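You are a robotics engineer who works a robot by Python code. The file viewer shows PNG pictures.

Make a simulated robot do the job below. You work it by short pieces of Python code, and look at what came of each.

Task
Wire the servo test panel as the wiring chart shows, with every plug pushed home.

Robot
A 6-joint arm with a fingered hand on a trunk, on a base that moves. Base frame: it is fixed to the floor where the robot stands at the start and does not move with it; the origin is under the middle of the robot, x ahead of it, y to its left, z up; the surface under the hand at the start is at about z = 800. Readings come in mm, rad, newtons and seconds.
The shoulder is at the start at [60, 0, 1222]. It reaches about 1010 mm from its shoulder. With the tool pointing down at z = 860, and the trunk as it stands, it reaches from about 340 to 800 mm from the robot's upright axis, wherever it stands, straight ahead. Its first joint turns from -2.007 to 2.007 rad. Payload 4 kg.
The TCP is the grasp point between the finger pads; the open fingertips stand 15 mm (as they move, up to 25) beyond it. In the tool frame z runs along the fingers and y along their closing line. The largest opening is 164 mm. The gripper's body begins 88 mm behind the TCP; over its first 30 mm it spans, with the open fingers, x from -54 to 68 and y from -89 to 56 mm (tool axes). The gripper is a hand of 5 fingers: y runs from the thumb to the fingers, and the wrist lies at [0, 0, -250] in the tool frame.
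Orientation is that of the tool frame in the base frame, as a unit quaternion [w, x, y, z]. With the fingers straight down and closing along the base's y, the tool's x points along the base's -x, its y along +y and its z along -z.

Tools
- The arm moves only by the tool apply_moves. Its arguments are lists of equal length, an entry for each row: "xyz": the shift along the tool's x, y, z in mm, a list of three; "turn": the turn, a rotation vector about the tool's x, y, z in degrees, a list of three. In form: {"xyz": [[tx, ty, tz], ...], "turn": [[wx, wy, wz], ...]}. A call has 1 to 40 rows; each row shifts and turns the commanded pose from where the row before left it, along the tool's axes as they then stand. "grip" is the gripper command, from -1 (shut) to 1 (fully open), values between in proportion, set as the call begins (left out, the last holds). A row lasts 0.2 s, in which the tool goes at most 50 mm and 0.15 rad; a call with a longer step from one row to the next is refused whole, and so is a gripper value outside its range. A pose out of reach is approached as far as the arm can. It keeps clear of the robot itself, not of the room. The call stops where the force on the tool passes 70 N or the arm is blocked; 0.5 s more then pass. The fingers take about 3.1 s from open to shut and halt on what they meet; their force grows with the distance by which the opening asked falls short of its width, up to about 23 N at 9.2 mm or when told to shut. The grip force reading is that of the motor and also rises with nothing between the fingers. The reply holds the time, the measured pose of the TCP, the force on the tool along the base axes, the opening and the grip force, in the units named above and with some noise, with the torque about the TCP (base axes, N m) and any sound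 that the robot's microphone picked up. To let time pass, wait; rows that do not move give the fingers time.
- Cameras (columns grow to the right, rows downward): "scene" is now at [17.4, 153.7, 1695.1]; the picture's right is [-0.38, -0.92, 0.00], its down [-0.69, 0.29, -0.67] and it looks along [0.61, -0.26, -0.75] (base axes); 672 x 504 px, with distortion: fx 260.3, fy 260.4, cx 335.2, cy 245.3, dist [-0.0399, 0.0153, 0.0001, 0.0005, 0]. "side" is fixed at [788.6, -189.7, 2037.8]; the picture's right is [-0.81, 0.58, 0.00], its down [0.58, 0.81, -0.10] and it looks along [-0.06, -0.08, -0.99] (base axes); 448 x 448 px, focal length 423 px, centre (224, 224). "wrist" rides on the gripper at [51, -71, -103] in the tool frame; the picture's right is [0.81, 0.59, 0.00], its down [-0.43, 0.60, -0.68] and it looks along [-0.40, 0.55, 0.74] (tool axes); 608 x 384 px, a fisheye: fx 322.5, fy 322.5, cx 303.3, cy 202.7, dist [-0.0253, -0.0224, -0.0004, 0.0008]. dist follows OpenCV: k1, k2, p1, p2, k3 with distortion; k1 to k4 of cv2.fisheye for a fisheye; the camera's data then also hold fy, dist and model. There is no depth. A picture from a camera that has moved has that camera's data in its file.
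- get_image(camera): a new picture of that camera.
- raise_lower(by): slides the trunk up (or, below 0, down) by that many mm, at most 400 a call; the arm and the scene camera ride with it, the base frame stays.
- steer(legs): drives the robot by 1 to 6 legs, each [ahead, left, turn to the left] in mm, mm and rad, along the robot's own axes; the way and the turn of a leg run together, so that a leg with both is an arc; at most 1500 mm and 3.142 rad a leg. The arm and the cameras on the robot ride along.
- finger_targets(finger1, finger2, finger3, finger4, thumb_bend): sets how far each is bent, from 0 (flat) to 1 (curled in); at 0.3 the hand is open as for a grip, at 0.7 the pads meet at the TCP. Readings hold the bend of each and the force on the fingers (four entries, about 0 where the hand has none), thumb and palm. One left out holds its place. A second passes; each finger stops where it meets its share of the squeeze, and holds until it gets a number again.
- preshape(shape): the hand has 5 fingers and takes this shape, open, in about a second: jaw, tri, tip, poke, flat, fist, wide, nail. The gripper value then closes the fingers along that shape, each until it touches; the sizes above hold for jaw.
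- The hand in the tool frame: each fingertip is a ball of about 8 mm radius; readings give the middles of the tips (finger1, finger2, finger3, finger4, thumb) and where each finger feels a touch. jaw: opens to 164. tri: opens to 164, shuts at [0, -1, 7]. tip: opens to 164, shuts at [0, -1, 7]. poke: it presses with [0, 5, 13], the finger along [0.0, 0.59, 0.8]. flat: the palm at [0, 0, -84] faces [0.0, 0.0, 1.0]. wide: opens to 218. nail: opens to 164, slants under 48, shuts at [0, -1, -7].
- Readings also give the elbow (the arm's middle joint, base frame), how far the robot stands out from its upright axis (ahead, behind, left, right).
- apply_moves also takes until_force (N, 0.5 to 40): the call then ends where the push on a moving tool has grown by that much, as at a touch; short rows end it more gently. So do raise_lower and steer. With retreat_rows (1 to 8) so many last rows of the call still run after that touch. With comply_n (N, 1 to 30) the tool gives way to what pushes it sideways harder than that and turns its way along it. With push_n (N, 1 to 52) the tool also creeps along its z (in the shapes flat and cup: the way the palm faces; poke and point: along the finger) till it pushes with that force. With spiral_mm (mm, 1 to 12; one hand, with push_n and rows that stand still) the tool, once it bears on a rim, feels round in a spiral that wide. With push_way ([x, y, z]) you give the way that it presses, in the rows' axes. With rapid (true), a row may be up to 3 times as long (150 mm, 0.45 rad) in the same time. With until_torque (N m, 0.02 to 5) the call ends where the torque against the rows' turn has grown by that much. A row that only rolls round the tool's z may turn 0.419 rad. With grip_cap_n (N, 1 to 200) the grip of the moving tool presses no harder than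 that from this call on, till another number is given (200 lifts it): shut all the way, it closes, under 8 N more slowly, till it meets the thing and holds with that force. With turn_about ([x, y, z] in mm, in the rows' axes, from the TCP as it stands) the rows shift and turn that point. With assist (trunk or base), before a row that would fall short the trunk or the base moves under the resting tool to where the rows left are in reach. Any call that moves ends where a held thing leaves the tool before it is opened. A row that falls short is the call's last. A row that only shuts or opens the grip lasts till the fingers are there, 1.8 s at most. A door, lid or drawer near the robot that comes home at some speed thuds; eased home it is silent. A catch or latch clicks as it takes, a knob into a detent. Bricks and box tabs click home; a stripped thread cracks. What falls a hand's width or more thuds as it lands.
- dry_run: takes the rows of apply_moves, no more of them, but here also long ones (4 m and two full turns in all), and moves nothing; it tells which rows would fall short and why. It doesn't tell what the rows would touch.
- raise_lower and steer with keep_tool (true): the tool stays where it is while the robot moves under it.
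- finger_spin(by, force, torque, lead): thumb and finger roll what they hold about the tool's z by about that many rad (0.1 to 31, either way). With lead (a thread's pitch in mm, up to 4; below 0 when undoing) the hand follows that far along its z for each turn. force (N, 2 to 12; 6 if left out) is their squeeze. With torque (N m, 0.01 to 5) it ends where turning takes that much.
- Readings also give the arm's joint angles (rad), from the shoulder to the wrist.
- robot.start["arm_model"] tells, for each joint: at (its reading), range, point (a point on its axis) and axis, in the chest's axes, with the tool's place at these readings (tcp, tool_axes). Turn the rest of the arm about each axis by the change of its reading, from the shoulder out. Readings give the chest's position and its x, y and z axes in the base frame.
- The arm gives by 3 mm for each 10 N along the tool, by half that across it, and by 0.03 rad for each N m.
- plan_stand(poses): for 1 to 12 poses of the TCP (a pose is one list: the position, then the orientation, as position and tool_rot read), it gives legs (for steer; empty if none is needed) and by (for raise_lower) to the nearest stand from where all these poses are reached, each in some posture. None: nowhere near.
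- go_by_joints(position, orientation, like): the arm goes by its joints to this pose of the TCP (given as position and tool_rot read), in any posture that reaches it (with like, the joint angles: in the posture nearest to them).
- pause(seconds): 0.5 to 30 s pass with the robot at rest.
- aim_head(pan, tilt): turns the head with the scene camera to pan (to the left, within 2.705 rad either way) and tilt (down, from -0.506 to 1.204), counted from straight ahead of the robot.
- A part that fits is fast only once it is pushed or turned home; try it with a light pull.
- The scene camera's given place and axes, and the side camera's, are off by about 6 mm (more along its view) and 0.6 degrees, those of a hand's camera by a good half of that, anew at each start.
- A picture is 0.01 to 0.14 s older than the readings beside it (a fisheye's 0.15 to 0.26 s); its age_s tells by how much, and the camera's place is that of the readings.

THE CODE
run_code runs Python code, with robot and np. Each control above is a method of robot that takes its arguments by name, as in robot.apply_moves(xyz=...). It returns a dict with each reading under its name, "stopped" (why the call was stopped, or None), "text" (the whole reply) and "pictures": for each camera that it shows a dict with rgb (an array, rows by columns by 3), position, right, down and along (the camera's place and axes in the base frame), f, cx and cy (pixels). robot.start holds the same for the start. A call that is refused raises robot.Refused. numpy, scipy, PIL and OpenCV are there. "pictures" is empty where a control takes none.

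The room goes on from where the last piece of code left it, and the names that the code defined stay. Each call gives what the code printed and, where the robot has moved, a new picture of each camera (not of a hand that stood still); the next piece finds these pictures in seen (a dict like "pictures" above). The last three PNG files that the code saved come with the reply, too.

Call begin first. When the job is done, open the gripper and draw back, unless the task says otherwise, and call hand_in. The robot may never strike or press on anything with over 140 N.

Request:
begin()

```text
The code runs in /workdir/runs/start0.
time: 0.0
position: [421.5, -293.7, 1218.9]
tool_rot: [0.0, 0.0, 1.0, -0.001]
ft_force: [0.0, -0.1, 0.2]
wrist_torque: [-0.01, 0.0, -0.04]
width: 164.1
grip_force: 0.0
shape: jaw
bend: [0.3, 0.3, 0.3, 0.3, 0.3]
finger forces: [0.0, 0.0, 0.0, 0.1, 0.0, 0.0]
fingertips: [[85.4, -28.4, 7.3], [52.9, 73.0, 6.5], [-53.0, 73.0, 7.1], [-85.3, -27.8, 6.6], [0.2, -89.2, 7.8]]
joint angles: [0.684, 0.089, 0.0, 1.824, 0.0, 1.229, -2.255]
elbow: [111.2, -43.7, 1571.2]
trunk travel left (down, up): [-750.0, 240.0]
robot x, y, heading: [0.3, 3.2, -0.004]
stands out: [517.0, 308.0, 308.0, 392.0]
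chest position: [0.6, -0.5, 1221.2]
chest axes: [[1.0, 0.0, -0.0007], [0.0, 1.0, 0.0], [0.0007, 0.0, 1.0]]
head pan, tilt: [-0.394, 0.841]
at 0 s; pictures: scene, wrist, side
```

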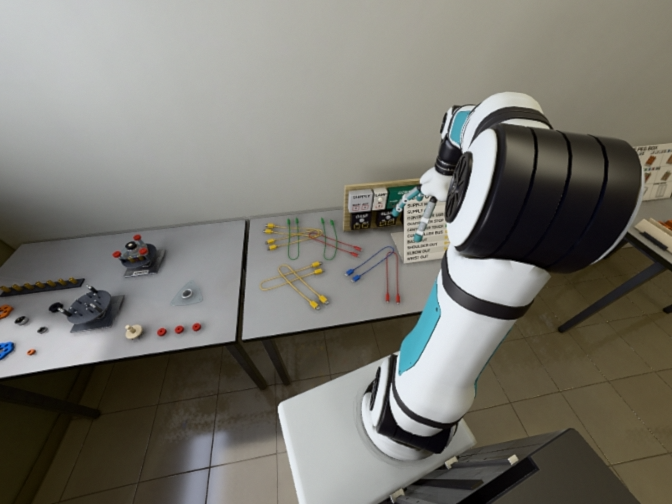

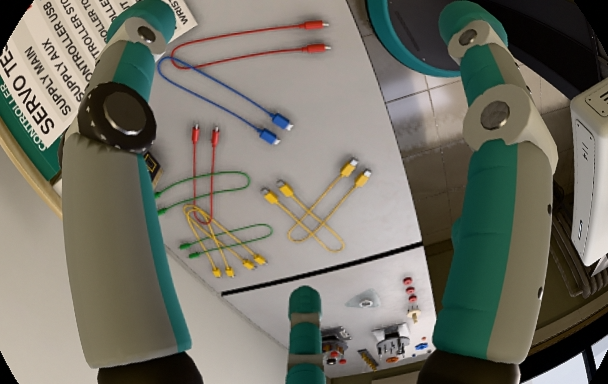

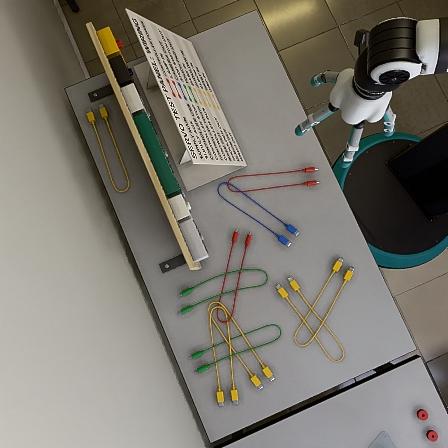

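```python
import os, json
print(os.getcwd(), os.listdir('.'))
s=robot.start
for k,v in s.items():
    if k!='pictures' and k!='text': print(k, v)
for c,p in s['pictures'].items():
    print(c, {k:(v if k!='rgb' else v.shape) for k,v in p.items()})
from PIL import Image
import cv2
def save(img,name,scale=1,crop=None):
    a=img
    if crop is not None:
        x0,y0,x1,y1=crop; a=a[y0:y1,x0:x1]
    if scale!=1: a=cv2.resize(a,None,fx=scale,fy=scale,interpolation=cv2.INTER_CUBIC)
    Image.fromarray(a).save(name)
save(s['pictures']['side']['rgb'],'a.png',3)
save(s['pictures']['scene']['rgb'],'b.png',4,(230,150,480,330))
```

```text
/workdir/runs/start0 ['now.json', '.link', '.new', '.mark', '.shown', 'printed.txt', 'pics']
stopped None
time 0.0
position [421.5, -293.7, 1218.9]
tool_rot [0.0, 0.0, 1.0, -0.001]
ft_force [0.0, -0.1, 0.2]
wrist_torque [-0.01, 0.0, -0.04]
width 164.1
grip_force 0.0
shape jaw
bend [0.3, 0.3, 0.3, 0.3, 0.3]
finger forces [0.0, 0.0, 0.0, 0.1, 0.0, 0.0]
fingertips [[85.4, -28.4, 7.3], [52.9, 73.0, 6.5], [-53.0, 73.0, 7.1], [-85.3, -27.8, 6.6], [0.2, -89.2, 7.8]]
joint angles [0.684, 0.089, 0.0, 1.824, 0.0, 1.229, -2.255]
elbow [111.2, -43.7, 1571.2]
trunk travel left (down, up) [-750.0, 240.0]
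robot x, y, heading [0.3, 3.2, -0.004]
stands out [517.0, 308.0, 308.0, 392.0]
chest position [0.6, -0.5, 1221.2]
chest axes [[1.0, 0.0, -0.0007], [0.0, 1.0, 0.0], [0.0007, 0.0, 1.0]]
head pan, tilt [-0.394, 0.841]
arm_model {'at': [0.68399, 0.08971, 0.0, 1.82352, -0.00017, 1.22819, -2.25479], 'range': [[-1.95477, 1.95477], [-0.31416, 2.70526], [0.0, 0.0], [0.03491, 2.56563], [-2.86234, 2.86234], [-1.41372, 1.41372], [-3.00197, 3.00197]], 'point': [[59.2, 0.0, -99.6], [59.1, 0.0, 0.4], [66.4, -6.0, 105.8], [113.5, -44.5, 348.3], [218.0, -129.7, 341.6], [418.8, -293.3, 249.4], [418.8, -293.3, 179.4]], 'axis': [[0.0007, 0.0, -1.0], [0.6319, 0.7751, 0.0004], [0.0, 0.0, 0.0], [0.6319, 0.7751, 0.0004], [0.7303, -0.5952, -0.3354], [0.6319, 0.7751, 0.0003], [0.0007, -0.0001, -1.0]], 'slides': [False, False, False, False, False, False, False], 'tcp': [418.9, -293.4, -0.6], 'tool_axes': [[-1.0, 0.0, -0.0007], [0.0, 1.0, -0.0001], [0.0007, -0.0001, -1.0]]}
scene {'position': array([  17.4,  153.7, 1695.1]), 'right': array([-3.844e-01, -9.232e-01,  3.000e-04]), 'down': array([-0.6891,  0.2868, -0.6655]), 'along': array([ 0.6143, -0.256 , -0.7464]), 'f': 260.3, 'cx': 335.2, 'cy': 245.3, 'fy': 260.4, 'dist': array([-0.0399,  0.0153,  0.0001,  0.0005,  0.    ]), 'model': 'radial', 'age_s': 0.046, 'rgb': (504, 672, 3)}
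wrist {'position': array([ 369.1, -362. , 1323.1]), 'right': array([-8.078e-01,  5.895e-01, -1.000e-04]), 'down': array([0.4336, 0.5943, 0.6773]), 'along': array([ 0.3994,  0.5471, -0.7356]), 'f': 322.5, 'cx': 303.3, 'cy': 202.7, 'fy': 322.5, 'dist': array([-0.0253, -0.0224, -0.0004,  0.0008]), 'model': 'fisheye', 'age_s': 0.235, 'rgb': (384, 608, 3)}
side {'position': array([ 788.6, -189.7, 2037.8]), 'right': array([-0.813 ,  0.5823,  0.    ]), 'down': array([ 0.5794,  0.8088, -0.1009]), 'along': array([-0.0588, -0.082 , -0.9949]), 'f': 423.2, 'cx': 224.0, 'cy': 224.0, 'age_s': 0.055, 'rgb': (448, 448, 3)}
at 0 s; pictures: a.png, b.png
```

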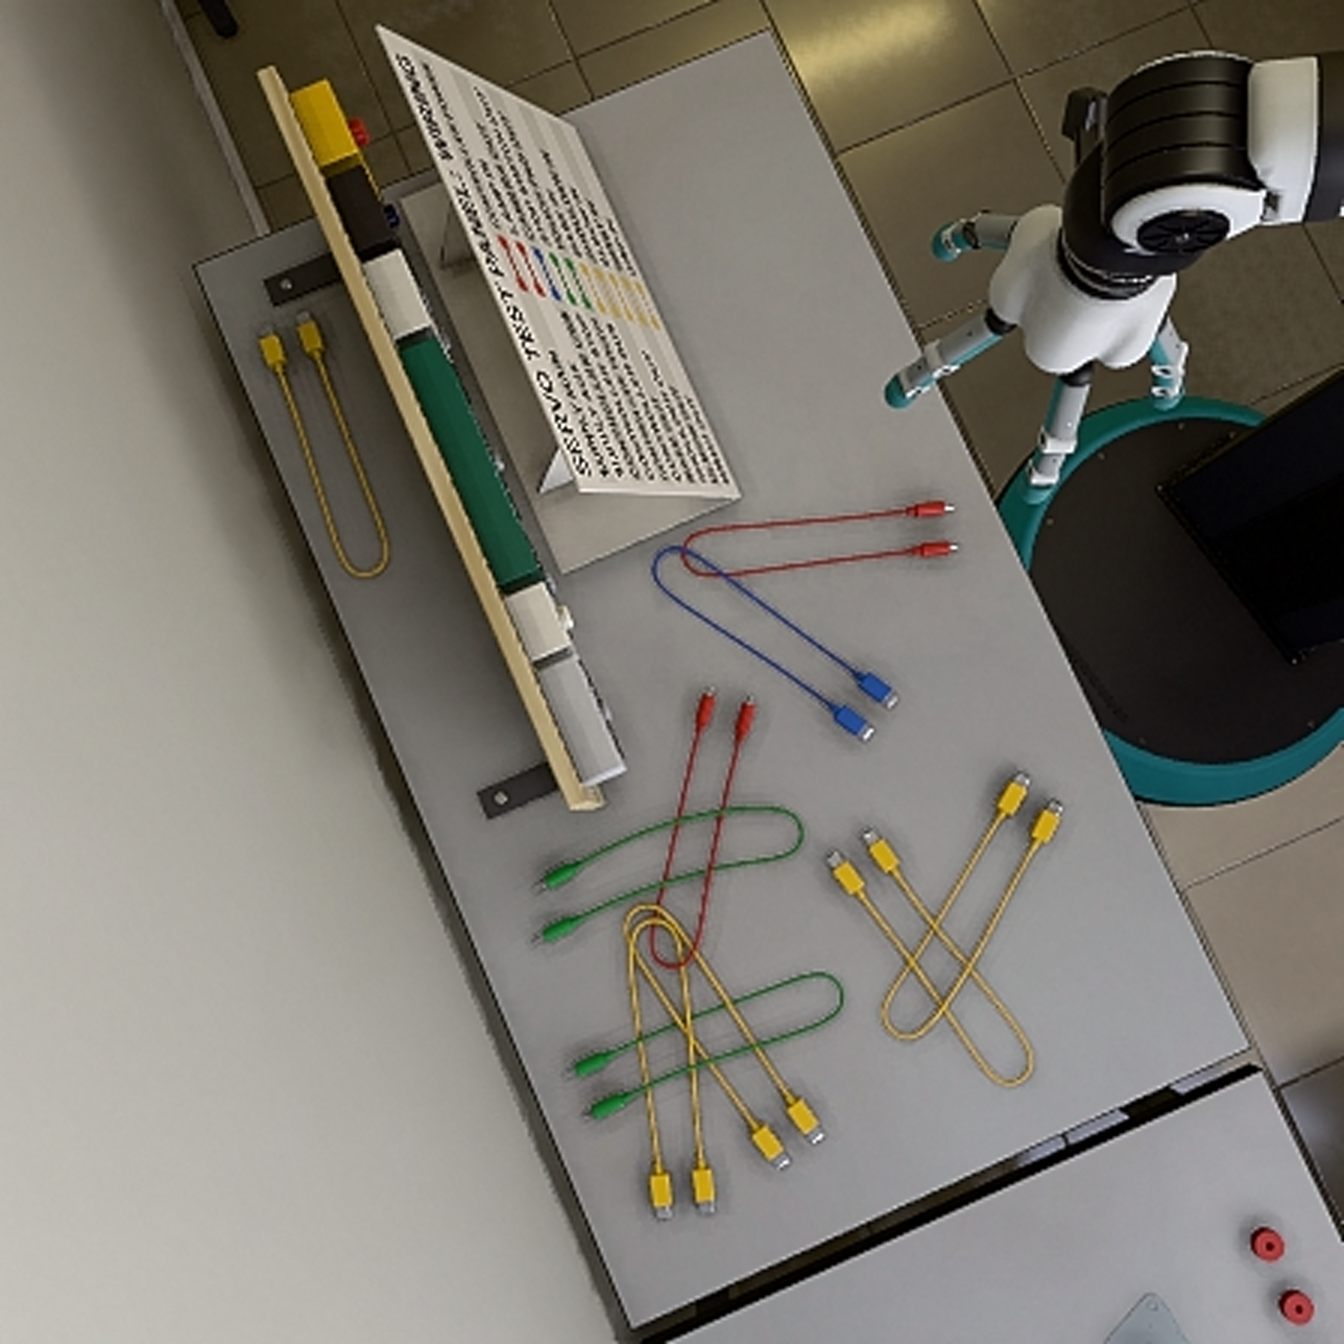

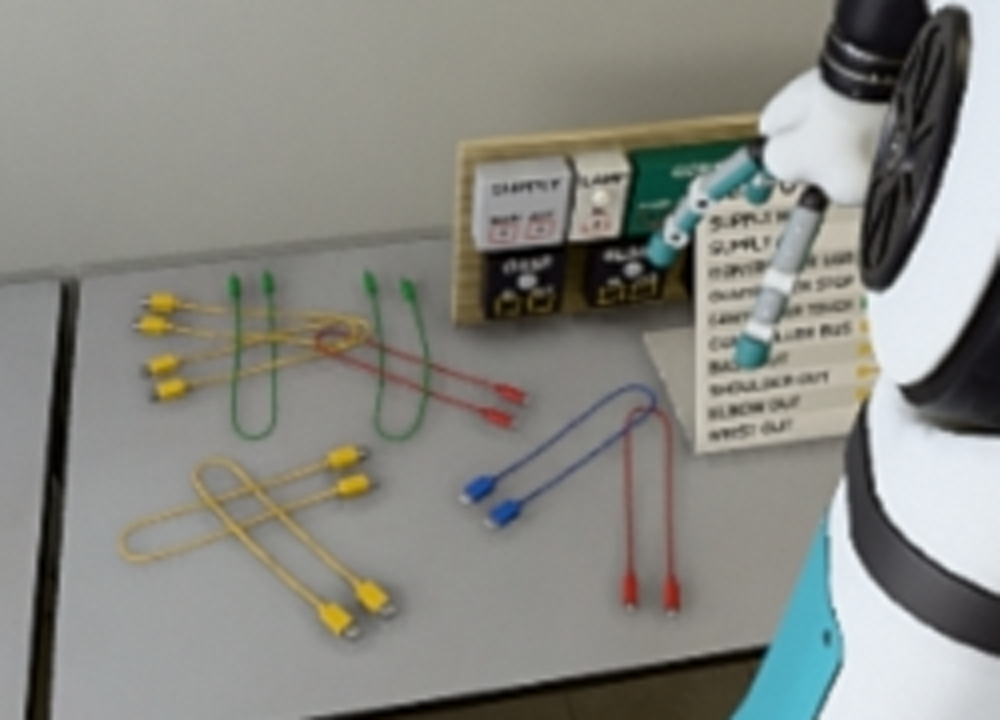

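```python
import time
lib = r'''
import numpy as np, cv2, time
from PIL import Image
from scipy.spatial.transform import Rotation as Rot
np.set_printoptions(precision=2,suppress=True,linewidth=160)
def save(img,name,scale=1,crop=None):
    a=img
    if crop is not None:
        x0,y0,x1,y1=[int(c) for c in crop]; a=a[max(y0,0):y1,max(x0,0):x1]
    if scale!=1: a=cv2.resize(a,None,fx=scale,fy=scale,interpolation=cv2.INTER_CUBIC)
    Image.fromarray(a).save(name)
def camR(p): return np.array([p['right'],p['down'],p['along']],float).T
def Kof(p): return np.array([[p['f'],0,p['cx']],[0,p.get('fy',p['f']),p['cy']],[0,0,1.]])
def ray_c(p,uv):
    uv=np.array(uv,float).reshape(-1,1,2)
    m=p.get('model')
    if m=='fisheye':
        x=(uv[:,0,0]-p['cx'])/p['f']; y=(uv[:,0,1]-p['cy'])/p['fy']
        td=np.hypot(x,y); k=p['dist']; t=td.copy()
        for _ in range(20):
            f=t*(1+k[0]*t**2+k[1]*t**4+k[2]*t**6+k[3]*t**8)-td
            df=1+3*k[0]*t**2+5*k[1]*t**4+7*k[2]*t**6+9*k[3]*t**8
            t=t-f/df
        s=np.sin(t)/np.maximum(td,1e-9)
        d=np.stack([x*s,y*s,np.cos(t)],1)
    else:
        n=cv2.undistortPoints(uv,Kof(p),np.array(p.get('dist',np.zeros(5)),float))[:,0]
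        d=np.c_[n,np.ones(len(n))]; d/=np.linalg.norm(d,axis=1)[:,None]
    return d
def ray(p,uv): return ray_c(p,uv)@camR(p).T
def proj_c(p,c):
    c=np.array(c,float).reshape(-1,3)
    if p.get('model')=='fisheye':
        r=np.hypot(c[:,0],c[:,1]); t=np.arctan2(r,c[:,2]); k=p['dist']
        td=t*(1+k[0]*t**2+k[1]*t**4+k[2]*t**6+k[3]*t**8)
        s=td/np.maximum(r,1e-9)
        return np.stack([p['cx']+p['f']*c[:,0]*s,p['cy']+p['fy']*c[:,1]*s],1)
    x=c[:,0]/c[:,2]; y=c[:,1]/c[:,2]; d=p.get('dist',np.zeros(5)); r2=x*x+y*y
    g=1+d[0]*r2+d[1]*r2**2+d[4]*r2**3
    xx=x*g+2*d[2]*x*y+d[3]*(r2+2*x*x); yy=y*g+d[2]*(r2+2*y*y)+2*d[3]*x*y
    return np.stack([p['cx']+p['f']*xx,p['cy']+p.get('fy',p['f'])*yy],1)
def proj(p,P):
    P=np.array(P,float).reshape(-1,3)
    return proj_c(p,(P-p['position'])@camR(p))
def onplane(p,uv,P0,n):
    d=ray(p,uv); n=np.array(n,float); t=((np.array(P0)-p['position'])@n)/(d@n)
    return p['position']+d*t[:,None]
def onz(p,uv,z): return onplane(p,uv,[0,0,z],[0,0,1])
def tri(obs):
    A=np.zeros((3,3)); b=np.zeros(3)
    for p,uv in obs:
        d=ray(p,uv)[0]; M=np.eye(3)-np.outer(d,d); A+=M; b+=M@p['position']
    X=np.linalg.solve(A,b)
    return X,[float(np.linalg.norm(proj(p,X)[0]-np.array(uv))) for p,uv in obs]
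def q2R(q): return Rot.from_quat([q[1],q[2],q[3],q[0]]).as_matrix()
def R2q(R):
    q=Rot.from_matrix(R).as_quat(); return [float(q[3]),float(q[0]),float(q[1]),float(q[2])]
def unit(v): v=np.array(v,float); return v/np.linalg.norm(v)
def rv(axis,deg): return Rot.from_rotvec(unit(axis)*np.radians(deg)).as_matrix()
'''
open('lib.py','w').write(lib); exec(lib)
p=robot.start['pictures']['side']
for n,uv in dict(tab1=(195,265),tab2=(770,32),tab3=(1248,1050),tab4=(635,1328),chb1=(740,497),chb2=(565,572),chb3=(575,125),chb4=(400,200),foot1=(500,797),foot2=(287,285)).items():
    print(n,onz(p,np.array(uv)/3,800))
print(robot.get_image(camera='scene').keys())
```

```text
tab1 [[ 866.93 -909.9   800.  ]]
tab2 [[ 246.26 -772.87  800.  ]]
tab3 [[480.47 321.13 800.  ]]
tab4 [[1101.02  187.34  800.  ]]
chb1 [[ 558.69 -394.48  800.  ]]
chb2 [[ 743.55 -433.99  800.  ]]
chb3 [[ 468.14 -807.61  800.  ]]
chb4 [[ 659.28 -845.77  800.  ]]
foot1 [[ 922.12 -289.79  800.  ]]
foot2 [[ 802.88 -838.19  800.  ]]
dict_keys(['stopped', 'text', 'taken', 'pictures'])
at 0 s; pictures: none, as the robot has not moved
```

```python
lib2 = r'''
ST={'last':None,'cmd':None}
def upd(r):
    ST['last']=r; return r
def pose(r=None):
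    r=r or ST['last']; return np.array(r['position'],float), q2R(r['tool_rot'])
def brief(r=None,tips=False):
    r=r or ST['last']
    print('t',r['time'],'pos',r['position'],'F',r['ft_force'],'T',r['wrist_torque'],'w',r['width'],'gf',r['grip_force'],'stop',r['stopped'],'q',r['joint angles'])
    if tips: print('  bend',r['bend'],'ff',r['finger forces'],'tips',r['fingertips'])
    known=('time','position','tool_rot','ft_force','wrist_torque','width','grip_force','shape','bend','finger forces','fingertips','joint angles','elbow','trunk travel','robot x','stands out','chest','head pan')
    ex=[l for l in r['text'].split('\n') if not l.startswith(known)]
    if ex: print('  +',ex)
def rows_between(P0,R0,P1,R1,step=30,ang=0.1,n=None):
    w=Rot.from_matrix(R0.T@R1).as_rotvec(); d=np.array(P1,float)-P0
    if n is None: n=int(max(1,np.ceil(np.linalg.norm(d)/step),np.ceil(np.linalg.norm(w)/ang)))
    xyz=[];turn=[];R=R0.copy(); dR=Rot.from_rotvec(w/n).as_matrix()
    for i in range(n):
        xyz.append((R.T@(d/n)).tolist()); turn.append(np.degrees(w/n).tolist()); R=R@dR
    return xyz,turn
'''
open('lib2.py','w').write(lib2); exec(lib2)
upd(robot.start)
ims=[]
for sh in ['tri','tip','nail','flat','fist','poke','wide']:
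    r=upd(robot.preshape(shape=sh)); r=upd(robot.pause(seconds=1)); print(sh); brief(tips=True)
    ims.append(robot.get_image(camera='wrist')['pictures']['wrist']['rgb'])
ims.append(ims[0]*0)
save(np.vstack([np.hstack(ims[i:i+2]) for i in range(0,8,2)]),'a.png')
print(r['text'])
```

```text
tri
t 1.9 pos [421.5, -293.4, 1219.3] F [0.3, 0.0, 0.6] T [-0.03, -0.02, -0.02] w 163.9 gf 0.1 stop None q [0.682, 0.089, 0.0, 1.824, 0.0, 1.23, -2.253]
  bend [0.0, 0.3, 0.3, 0.0, 0.3] ff [0.1, 0.0, 0.0, 0.1, 0.1, 0.1] tips [[113.6, -37.4, -11.4], [52.9, 73.0, 6.5], [-53.0, 73.0, 7.1], [-113.3, -37.8, -11.2], [0.2, -89.2, 7.8]]
  + ['mean force: [0.0, 0.05, -0.11]']
tip
t 3.8 pos [421.5, -293.4, 1219.3] F [0.6, -0.1, -0.1] T [-0.02, 0.0, 0.01] w 163.9 gf 0.0 stop None q [0.682, 0.089, 0.0, 1.824, 0.0, 1.23, -2.253]
  bend [0.0, 0.3, 0.3, 0.0, 0.3] ff [0.0, 0.0, 0.0, 0.1, 0.1, 0.0] tips [[113.6, -37.4, -11.4], [52.9, 73.0, 6.5], [-53.0, 73.0, 7.1], [-113.3, -37.8, -11.2], [0.2, -89.2, 7.8]]
  + ['mean force: [-0.04, 0.04, 0.02]']
nail
t 5.7 pos [421.5, -293.4, 1219.3] F [0.4, 0.4, 0.5] T [-0.03, 0.02, 0.01] w 163.9 gf 0.1 stop None q [0.682, 0.089, 0.0, 1.824, 0.0, 1.23, -2.253]
  bend [0.0, 0.3, 0.3, 0.0, 0.3] ff [0.0, 0.1, 0.0, 0.0, 0.1, 0.0] tips [[113.6, -37.4, -11.4], [52.9, 73.0, 6.5], [-53.0, 73.0, 7.1], [-113.3, -37.8, -11.2], [0.2, -89.2, 7.8]]
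  + ['mean force: [0.09, -0.07, -0.15]']
flat
t 7.6 pos [421.5, -293.4, 1219.3] F [-0.5, 0.2, 0.1] T [0.02, 0.0, -0.02] w 158.0 gf 0.0 stop None q [0.682, 0.089, 0.0, 1.824, 0.0, 1.23, -2.253]
  bend [0.58, 0.58, 0.58, 0.57, 0.76] ff [0.0, 0.0, 0.1, 0.0, 0.0, 0.1] tips [[26.6, -3.6, 14.4], [13.8, 20.8, 14.9], [-11.5, 22.0, 15.2], [-26.9, -2.2, 14.8], [0.7, 26.3, -9.3]]
  + ['mean force: [0.24, -0.07, -0.18]']
fist
t 9.5 pos [421.5, -293.4, 1219.3] F [-0.2, 0.0, -0.7] T [0.02, 0.0, -0.01] w 0.1 gf 0.1 stop None q [0.682, 0.089, 0.0, 1.824, 0.0, 1.23, -2.253]
  bend [0.84, 0.78, 0.83, 0.86, 1.0] ff [0.1, 0.0, 0.1, 0.0, 0.1, 0.1] tips [[-8.8, 5.0, -16.6], [-7.9, 15.2, -17.6], [-5.8, -12.6, -18.2], [17.1, -12.8, -22.9], [0.3, 19.8, -36.4]]
  + ['mean force: [-0.25, -0.1, -0.28]']
poke
t 12.1 pos [421.5, -293.4, 1219.3] F [0.1, -0.1, -0.8] T [0.02, -0.02, 0.0] w 0.1 gf 0.1 stop None q [0.682, 0.089, 0.0, 1.824, 0.0, 1.23, -2.253]
  bend [0.76, 0.76, 0.75, 0.76, 0.83] ff [0.0, 0.1, 0.0, 0.1, 0.1, 0.1] tips [[24.8, -7.6, -32.8], [15.8, 22.3, -31.8], [-16.3, 22.0, -32.0], [-25.6, -8.3, -31.8], [-0.3, 0.0, 6.8]]
  + ['mean force: [0.08, -0.07, 0.08]']
wide
t 14.1 pos [421.5, -293.4, 1219.3] F [0.2, -0.5, 0.6] T [0.0, 0.0, 0.0] w 215.8 gf 0.1 stop None q [0.682, 0.089, 0.0, 1.824, 0.0, 1.23, -2.253]
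  bend [0.0, 0.1, 0.09, 0.08, 0.0] ff [0.1, 0.0, 0.0, 0.0, 0.0, 0.0] tips [[112.3, -36.9, -10.6], [66.8, 92.7, -9.8], [-67.9, 92.9, -9.1], [-109.4, -36.2, -10.2], [0.4, -117.0, -13.4]]
  + ['mean force: [-0.01, 0.05, 0.19]']
time: 14.1
position: [421.5, -293.4, 1219.3]
tool_rot: [-0.001, 0.0, 1.0, -0.001]
ft_force: [0.2, -0.5, 0.6]
mean force: [-0.01, 0.05, 0.19]
wrist_torque: [0.0, 0.0, 0.0]
width: 215.8
grip_force: 0.1
shape: wide
bend: [0.0, 0.1, 0.09, 0.08, 0.0]
finger forces: [0.1, 0.0, 0.0, 0.0, 0.0, 0.0]
fingertips: [[112.3, -36.9, -10.6], [66.8, 92.7, -9.8], [-67.9, 92.9, -9.1], [-109.4, -36.2, -10.2], [0.4, -117.0, -13.4]]
joint angles: [0.682, 0.089, 0.0, 1.824, 0.0, 1.23, -2.253]
elbow: [113.1, -42.1, 1570.5]
trunk travel left (down, up): [-750.0, 240.0]
robot x, y, heading: [0.3, 3.2, -0.004]
stands out: [544.0, 308.0, 308.0, 420.0]
chest position: [0.6, -0.5, 1221.2]
chest axes: [[1.0, 0.0, -0.0007], [0.0, 1.0, 0.0], [0.0007, 0.0, 1.0]]
head pan, tilt: [-0.394, 0.841]
at 14 s; pictures: scene, wrist, side, a.png
```

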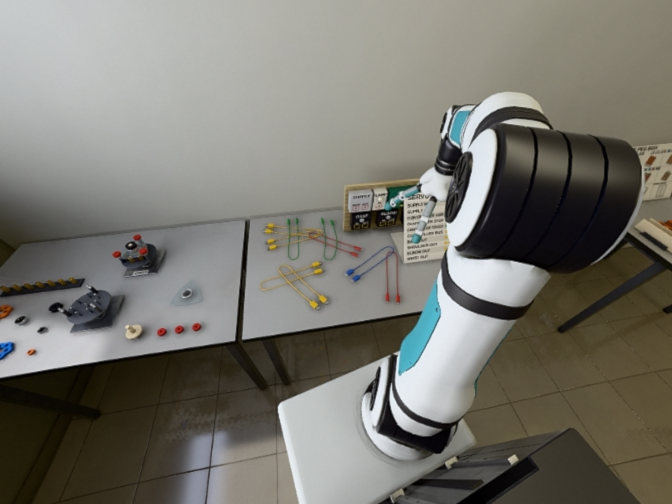

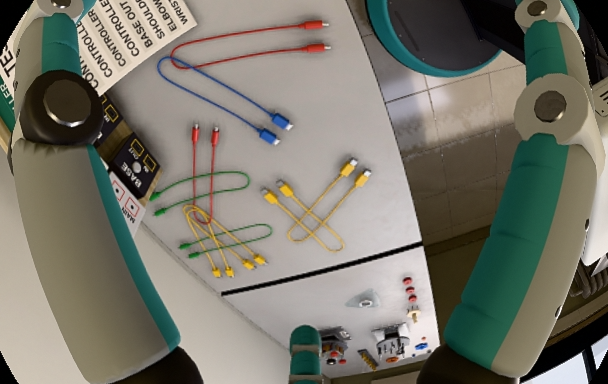

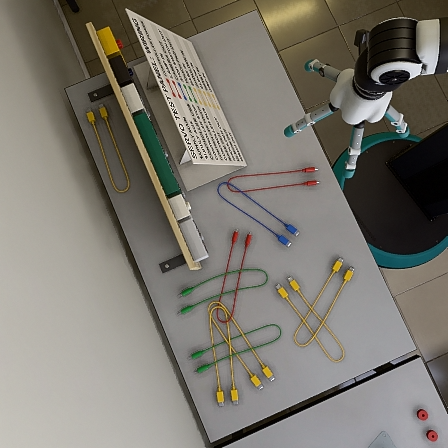

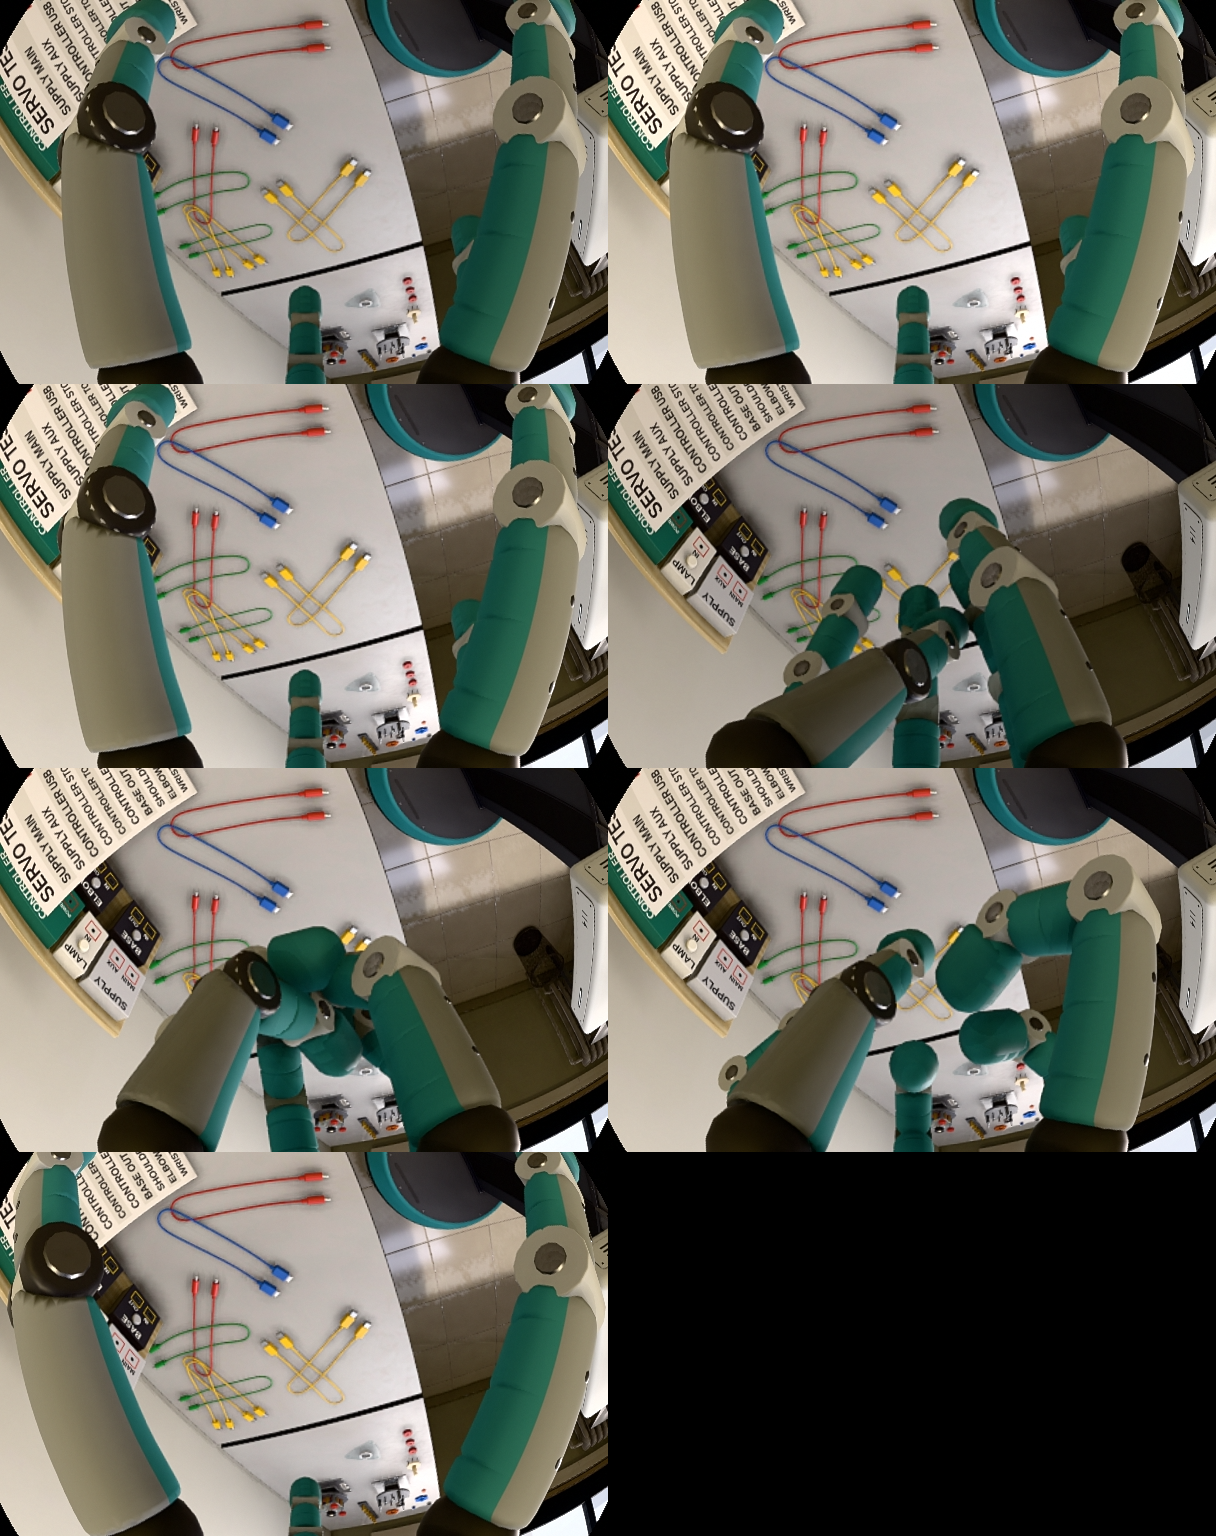

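```python
Z=[0,0,0]
def still(n=1,**k): return upd(robot.apply_moves(xyz=[Z]*n,turn=[Z]*n,**k))
ims=[]
for sh in ['tip','nail','tri','jaw']:
    upd(robot.preshape(shape=sh)); print(sh)
    for w in [80,50,40,30,20,12,6,0]:
        r=still(1,grip=w/82-1); r=still(3)
        print(w,r['width'],r['grip_force'],r['bend'],r['fingertips'])
        if w in(30,12): ims.append(robot.get_image(camera='wrist')['pictures']['wrist']['rgb'])
save(np.vstack([np.hstack(ims[i:i+2]) for i in range(0,8,2)]),'a.png')
print(r['text'], r['pictures'].keys())
```

```text
tip
80 80.2 0.0 [0.0, 0.51, 0.51, 0.0, 0.5] [[112.7, -37.3, -11.4], [27.3, 37.7, 6.0], [-28.2, 37.9, 6.0], [-112.0, -36.4, -11.4], [0.3, -48.6, 6.9]]
50 50.7 0.1 [0.0, 0.58, 0.58, 0.07, 0.57] [[110.7, -35.4, -9.1], [18.4, 26.8, 6.0], [-19.0, 27.5, 7.6], [-108.8, -34.9, -6.4], [0.8, -33.4, 6.0]]
40 38.8 0.0 [0.0, 0.6, 0.6, 0.09, 0.61] [[112.9, -37.2, -10.8], [15.8, 22.6, 7.8], [-16.5, 22.8, 6.7], [-107.6, -34.9, -7.4], [-0.7, -27.6, 6.9]]
30 29.3 0.1 [0.0, 0.63, 0.63, 0.0, 0.63] [[113.2, -37.3, -11.1], [13.1, 17.9, 6.9], [-14.0, 17.6, 7.1], [-111.0, -35.8, -8.5], [-0.2, -22.8, 6.4]]
20 20.6 0.1 [0.0, 0.65, 0.65, 0.0, 0.65] [[111.0, -35.7, -9.0], [11.5, 14.7, 5.7], [-11.2, 13.4, 5.9], [-113.3, -37.1, -10.5], [0.2, -17.5, 6.2]]
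12 12.1 0.0 [0.0, 0.67, 0.67, 0.0, 0.67] [[113.1, -36.5, -10.9], [7.6, 11.1, 6.0], [-7.9, 11.0, 6.3], [-112.2, -35.6, -11.8], [0.0, -14.0, 6.3]]
6 6.5 0.1 [0.0, 0.68, 0.68, 0.0, 0.68] [[113.3, -37.4, -11.6], [6.3, 9.4, 7.6], [-7.4, 8.9, 7.0], [-112.6, -35.6, -10.7], [-1.0, -10.9, 6.5]]
0 0.0 23.4 [0.25, 0.68, 0.68, 0.25, 0.7] [[90.5, -28.8, 4.2], [6.3, 2.9, 9.9], [-4.2, 3.2, 9.7], [-91.0, -30.2, 4.5], [0.4, -4.8, 6.0]]
nail
80 80.7 0.0 [0.0, 0.51, 0.5, 0.0, 0.5] [[113.2, -35.4, -11.2], [28.5, 39.4, 6.3], [-27.8, 38.7, 7.0], [-110.8, -36.3, -8.5], [0.2, -48.2, 6.0]]
50 50.1 0.1 [0.0, 0.62, 0.62, 0.0, 0.52] [[113.0, -36.5, -11.3], [19.8, 26.1, -6.4], [-19.5, 27.0, -5.8], [-113.6, -37.2, -10.8], [-0.1, -32.4, -6.0]]
40 39.7 0.1 [0.0, 0.65, 0.65, 0.0, 0.54] [[111.0, -36.2, -9.1], [16.4, 23.4, -7.6], [-17.1, 21.5, -6.8], [-113.5, -36.9, -11.6], [-0.1, -28.0, -7.1]]
30 30.1 0.1 [0.0, 0.69, 0.69, 0.0, 0.57] [[112.7, -36.2, -11.1], [12.8, 17.7, -7.8], [-13.0, 18.9, -8.0], [-112.5, -36.8, -11.7], [-0.3, -23.5, -6.2]]
20 20.0 0.1 [0.0, 0.71, 0.71, 0.0, 0.59] [[113.0, -36.5, -11.3], [9.8, 13.6, -7.8], [-10.7, 14.3, -8.4], [-111.6, -35.6, -10.1], [0.0, -18.7, -7.5]]
12 12.1 0.0 [0.0, 0.73, 0.73, 0.0, 0.61] [[112.6, -36.2, -10.0], [8.2, 11.6, -7.9], [-8.2, 11.5, -7.7], [-110.4, -35.7, -9.8], [0.3, -13.9, -6.9]]
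6 5.9 0.1 [0.0, 0.73, 0.73, 0.08, 0.63] [[113.1, -36.4, -10.9], [6.7, 9.5, -6.7], [-7.7, 9.7, -6.5], [-109.2, -36.4, -7.0], [0.4, -10.8, -6.7]]
0 0.1 23.2 [0.27, 0.75, 0.75, 0.2, 0.9] [[88.1, -29.2, 5.8], [6.0, 4.2, -6.5], [-5.0, 4.2, -6.7], [-94.8, -30.2, 3.7], [0.2, -4.4, -8.3]]
tri
80 80.2 0.0 [0.08, 0.51, 0.5, 0.0, 0.5] [[109.2, -35.5, -6.5], [28.0, 38.3, 5.4], [-29.1, 38.7, 7.4], [-112.8, -37.4, -11.0], [0.5, -47.8, 6.0]]
50 51.1 0.2 [0.02, 0.58, 0.58, 0.0, 0.57] [[110.0, -34.9, -8.1], [19.1, 25.8, 6.6], [-18.5, 26.4, 6.2], [-110.5, -35.9, -7.5], [-0.5, -33.1, 6.1]]
40 39.4 0.1 [0.0, 0.61, 0.61, 0.0, 0.6] [[110.5, -36.1, -8.6], [15.4, 21.6, 6.4], [-16.0, 22.3, 5.6], [-110.8, -36.1, -9.4], [0.2, -26.8, 5.4]]
30 29.2 0.1 [0.0, 0.62, 0.62, 0.06, 0.63] [[112.7, -36.7, -11.6], [14.3, 19.3, 7.5], [-13.8, 19.3, 6.9], [-109.0, -34.9, -6.8], [0.3, -22.8, 6.9]]
20 19.8 0.1 [0.0, 0.65, 0.65, 0.0, 0.65] [[112.0, -36.4, -11.4], [11.3, 14.0, 6.9], [-10.5, 14.2, 5.8], [-112.6, -37.1, -10.8], [0.7, -17.5, 7.2]]
12 12.2 0.2 [0.0, 0.68, 0.67, 0.0, 0.67] [[113.0, -37.5, -11.3], [7.8, 10.7, 6.3], [-7.9, 11.5, 6.1], [-112.5, -35.5, -9.6], [-0.3, -13.4, 6.2]]
6 5.4 0.0 [0.0, 0.68, 0.68, 0.0, 0.69] [[112.1, -36.0, -10.5], [6.9, 9.3, 6.5], [-6.5, 9.6, 6.6], [-113.2, -36.8, -11.6], [0.5, -11.6, 6.7]]
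0 0.2 22.6 [0.21, 0.69, 0.69, 0.2, 0.7] [[96.4, -30.6, 2.4], [5.3, 5.3, 9.0], [-6.6, 4.2, 7.9], [-96.6, -30.5, 2.1], [-0.1, -2.4, 4.2]]
jaw
80 78.5 0.1 [0.51, 0.51, 0.51, 0.51, 0.51] [[46.1, -13.4, 6.8], [27.1, 38.3, 6.4], [-28.3, 38.4, 5.8], [-45.8, -14.9, 6.1], [-0.3, -48.5, 7.0]]
50 49.5 0.1 [0.58, 0.58, 0.58, 0.58, 0.58] [[30.8, -9.7, 7.3], [18.7, 26.0, 6.9], [-19.2, 25.9, 6.3], [-30.6, -10.6, 6.2], [-0.1, -33.0, 7.1]]
40 39.8 0.1 [0.6, 0.61, 0.61, 0.61, 0.6] [[25.1, -10.0, 6.0], [15.6, 22.0, 6.8], [-15.9, 21.7, 5.4], [-25.8, -8.7, 5.6], [0.3, -28.3, 7.3]]
30 30.7 0.1 [0.63, 0.63, 0.62, 0.63, 0.63] [[20.9, -6.8, 5.9], [13.6, 19.2, 6.7], [-13.8, 18.7, 7.2], [-21.6, -6.9, 5.1], [-0.1, -23.2, 7.6]]
20 20.4 0.1 [0.66, 0.66, 0.65, 0.65, 0.65] [[16.7, -6.0, 6.0], [10.5, 13.8, 6.2], [-9.2, 13.7, 6.2], [-17.3, -5.8, 6.7], [0.5, -18.0, 6.1]]
12 11.0 0.0 [0.67, 0.67, 0.67, 0.67, 0.67] [[12.3, -3.6, 6.6], [8.5, 11.4, 6.5], [-8.0, 10.8, 7.3], [-13.3, -3.3, 5.7], [-0.3, -14.3, 7.0]]
6 6.1 0.0 [0.68, 0.68, 0.67, 0.68, 0.68] [[11.8, -3.9, 7.5], [6.6, 9.8, 7.2], [-6.8, 10.8, 6.7], [-12.8, -3.5, 6.9], [0.2, -12.8, 7.2]]
0 0.2 23.1 [0.67, 0.66, 0.66, 0.68, 0.7] [[5.9, -1.3, 9.5], [4.3, 8.2, 11.3], [-5.9, 5.8, 11.3], [-7.8, -2.9, 8.9], [-0.1, -8.3, 7.7]]
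time: 87.3
position: [419.5, -293.3, 1220.3]
tool_rot: [-0.001, 0.0, 1.0, -0.001]
ft_force: [0.8, -0.8, 0.1]
mean force: [0.01, -0.03, 0.07]
wrist_torque: [0.0, 0.01, -0.03]
width: 0.2
grip_force: 23.1
shape: jaw
bend: [0.67, 0.66, 0.66, 0.68, 0.7]
finger forces: [0.1, 0.0, 0.0, 0.1, 0.1, 0.0]
fingertips: [[5.9, -1.3, 9.5], [4.3, 8.2, 11.3], [-5.9, 5.8, 11.3], [-7.8, -2.9, 8.9], [-0.1, -8.3, 7.7]]
joint angles: [0.684, 0.089, 0.0, 1.822, 0.0, 1.23, -2.255]
elbow: [113.1, -42.1, 1570.5]
joints allow a turn about the tool's z of: [5.236, -0.698]
trunk travel left (down, up): [-750.0, 240.0]
robot x, y, heading: [0.3, 3.2, -0.004]
stands out: [478.0, 308.0, 308.0, 390.0]
chest position: [0.6, -0.5, 1221.2]
chest axes: [[1.0, 0.0, -0.0007], [0.0, 1.0, 0.0], [0.0007, 0.0, 1.0]]
head pan, tilt: [-0.394, 0.841] dict_keys([])
at 87 s; pictures: scene, wrist, side, a.png
```

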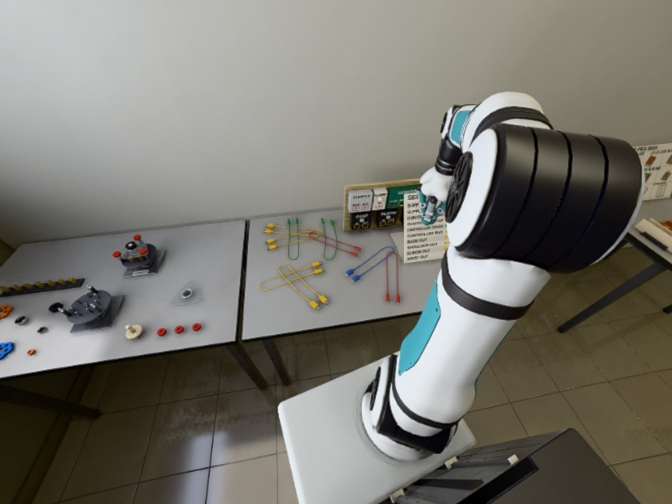

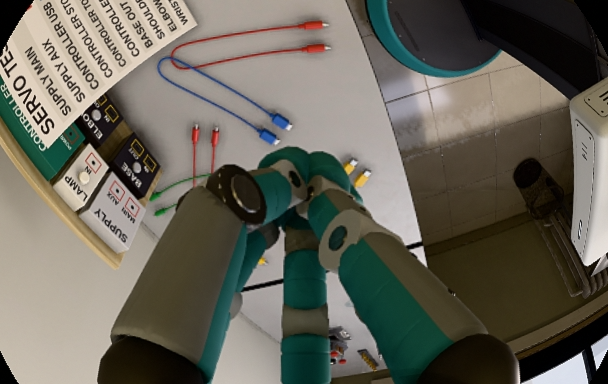

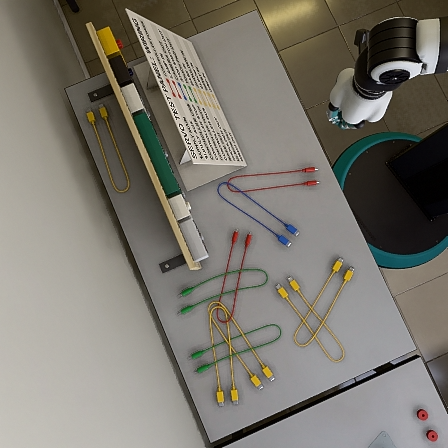

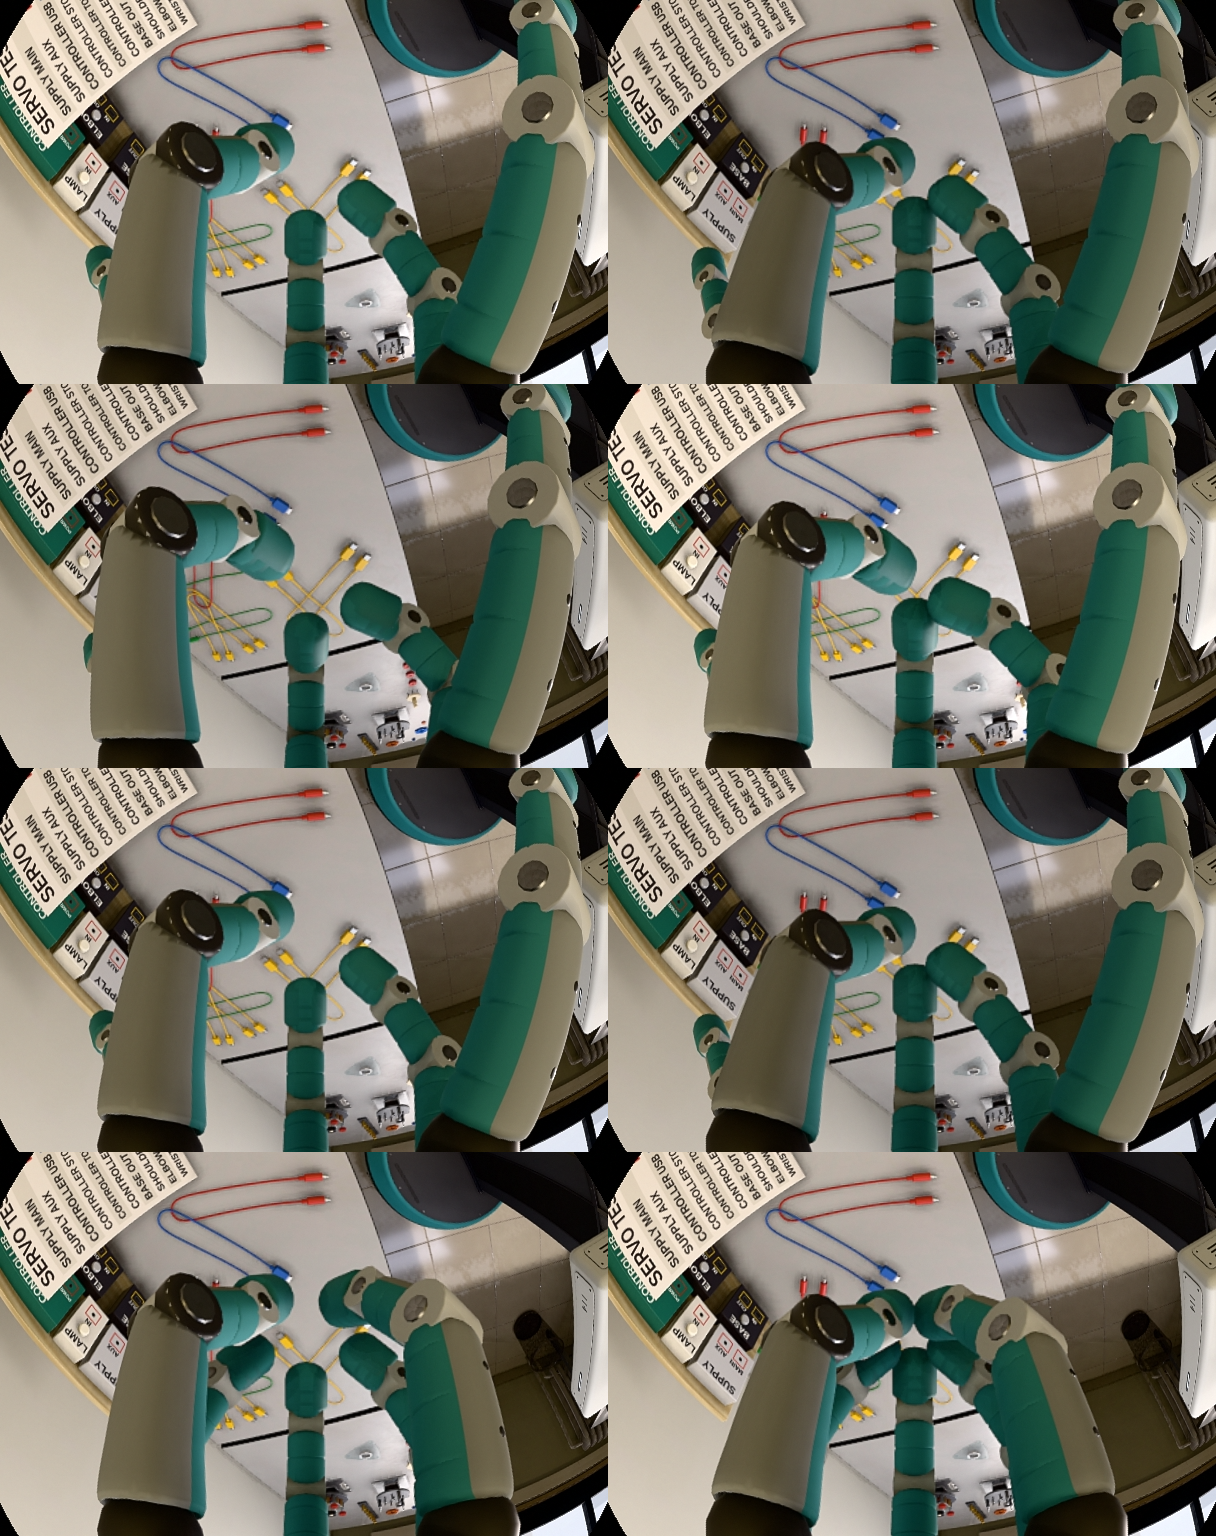

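```python
lib3 = r'''
from scipy.optimize import least_squares
AM=robot.start['arm_model']
Q0=np.array(AM['at']); QR=np.array(AM['range']); JP=np.array(AM['point']); JA=np.array(AM['axis']); JI=[0,1,3,4,5,6]
TA=np.array(AM['tool_axes']).T
u_,s_,v_=np.linalg.svd(TA); TA=u_@v_
def chest(r=None):
    r=r or ST['last']; A=np.array(r['chest axes']).T; u,s,v=np.linalg.svd(A); return np.array(r['chest position'],float),u@v
def _rot(a,t):
    a=a/np.linalg.norm(a); K=np.array([[0,-a[2],a[1]],[a[2],0,-a[0]],[-a[1],a[0],0]]); return np.eye(3)+np.sin(t)*K+(1-np.cos(t))*K@K
def fk(q,ch=None,pts=False):
    cp,cR=ch or chest()
    R=np.eye(3); t=np.zeros(3); out=[]
    for i in JI:
        out.append(cp+cR@(R@JP[i]+t))
        Ri=_rot(JA[i],q[i]-Q0[i]); ti=JP[i]-Ri@JP[i]
        t=R@ti+t; R=R@Ri
    P=cp+cR@(R@np.array(AM['tcp'])+t); Rt=cR@R@TA
    return (P,Rt,out) if pts else (P,Rt)
def ik(P,R,q0=None,ch=None):
    q0=np.array(ST['last']['joint angles'] if q0 is None else q0,float); ch=ch or chest()
    def f(x):
        q=np.zeros(7); q[JI]=x; p,r=fk(q,ch)
        return np.r_[(p-P)/200,Rot.from_matrix(r@R.T).as_rotvec()]
    lo,hi=QR[JI,0],QR[JI,1]
    s=least_squares(f,np.clip(q0[JI],lo+1e-3,hi-1e-3),bounds=(lo,hi),xtol=1e-6,ftol=1e-8)
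    q=np.zeros(7); q[JI]=s.x
    return q,float(np.linalg.norm(s.fun)),float(np.min(np.minimum(s.x-lo,hi-s.x)))
def ik_all(P,R,ch=None):
    ch=ch or chest(); out=[]
    W=ch[1].T@(np.array(P)-250*R[:,2]-ch[0]); a=-np.arctan2(W[1],W[0]-59)
    for q5,q6 in[(0,1),(0,-1),(1.5,1),(-1.5,1),(1.5,-1),(-1.5,-1),(2.6,1),(-2.6,1),(2.6,-1),(-2.6,-1)]:
        for q7 in(-2,0,2):
            q,e,m=ik(P,R,[np.clip(a,-1.9,1.9),0.5,0,1.5,q5,q6,q7],ch)
            if e<2e-3 and not any(np.abs(q-o[0]).max()<0.05 for o in out): out.append((q,m))
    return out
def send(xyz,turn,**k):
    r=None
    for i in range(0,len(xyz),40):
        r=upd(robot.apply_moves(xyz=xyz[i:i+40],turn=turn[i:i+40],**k))
        if r['stopped']: break
    return r
def goto(P=None,R=None,step=30,ang=0.1,fix=0,**k):
    P0,R0=pose(); P=P0 if P is None else np.array(P,float); R=R0 if R is None else R
    xyz,turn=rows_between(P0,R0,P,R,step,ang)
    r=send(xyz,turn,**k)
    for _ in range(fix):
        if r['stopped']: break
        P0,R0=pose(); xyz,turn=rows_between(P0,R0,P,R,step,ang); r=send(xyz,turn)
    return r
def dry(P,R):
    P0,R0=pose(); xyz,turn=rows_between(P0,R0,P,R,n=10); return robot.dry_run(xyz=xyz,turn=turn)['text']
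def pic(c='wrist'):
    p=robot.get_image(camera=c)['pictures'][c]; p['tool']=pose(); return p
Z=[0,0,0]
def still(n=1,**k): return upd(robot.apply_moves(xyz=[Z]*n,turn=[Z]*n,**k))
RD=np.array([[-1,0,0],[0,1,0],[0,0,-1.]])
EZ=np.array([0,0,1.])
'''
open('lib3.py','w').write(lib3); exec(lib3)
print(fk(ST['last']['joint angles']), pose())
upd(robot.preshape(shape='wide'))
Rl=rv(EZ,-66)@RD
P=np.array([400,-480,1219])
print(ik(P,Rl)); print(dry(P,Rl))
r=goto(P,Rl); brief()
p=pic(); print(p['position'],p['along']); save(p['rgb'][::-1,::-1],'a.png',2)
```

```text
(array([ 419.58, -293.92, 1221.24]), array([[-1., -0.,  0.],
       [-0.,  1., -0.],
       [-0., -0., -1.]])) (array([ 419.5, -293.3, 1220.3]), array([[-1., -0., -0.],
       [ 0.,  1., -0.],
       [ 0., -0., -1.]]))
(array([ 0.95,  0.44,  0.  ,  1.36, -0.  ,  1.34, -1.37]), 1.0869803529453332e-15, 0.074761030089187)
every row is in reach
fingertips at the last pose, as now bent (base frame): [[327.0, -399.0, 1223.0], [458.0, -381.0, 1228.0], [513.0, -504.0, 1228.0], [412.0, -595.0, 1228.0], [295.0, -527.0, 1228.0]]
t 92.0 pos [400.9, -480.3, 1219.3] F [0.4, -0.1, -0.5] T [-0.01, 0.01, 0.03] w 215.9 gf 0.0 stop None q [0.956, 0.442, 0.0, 1.36, 0.005, 1.342, -1.377]
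  + ["joints allow a turn about the tool's z of: [4.363, -1.571]"]
[ 314.4 -462.8 1322.2] [ 0.67 -0.14 -0.73]
at 92 s; pictures: scene, wrist, side, a.png
```

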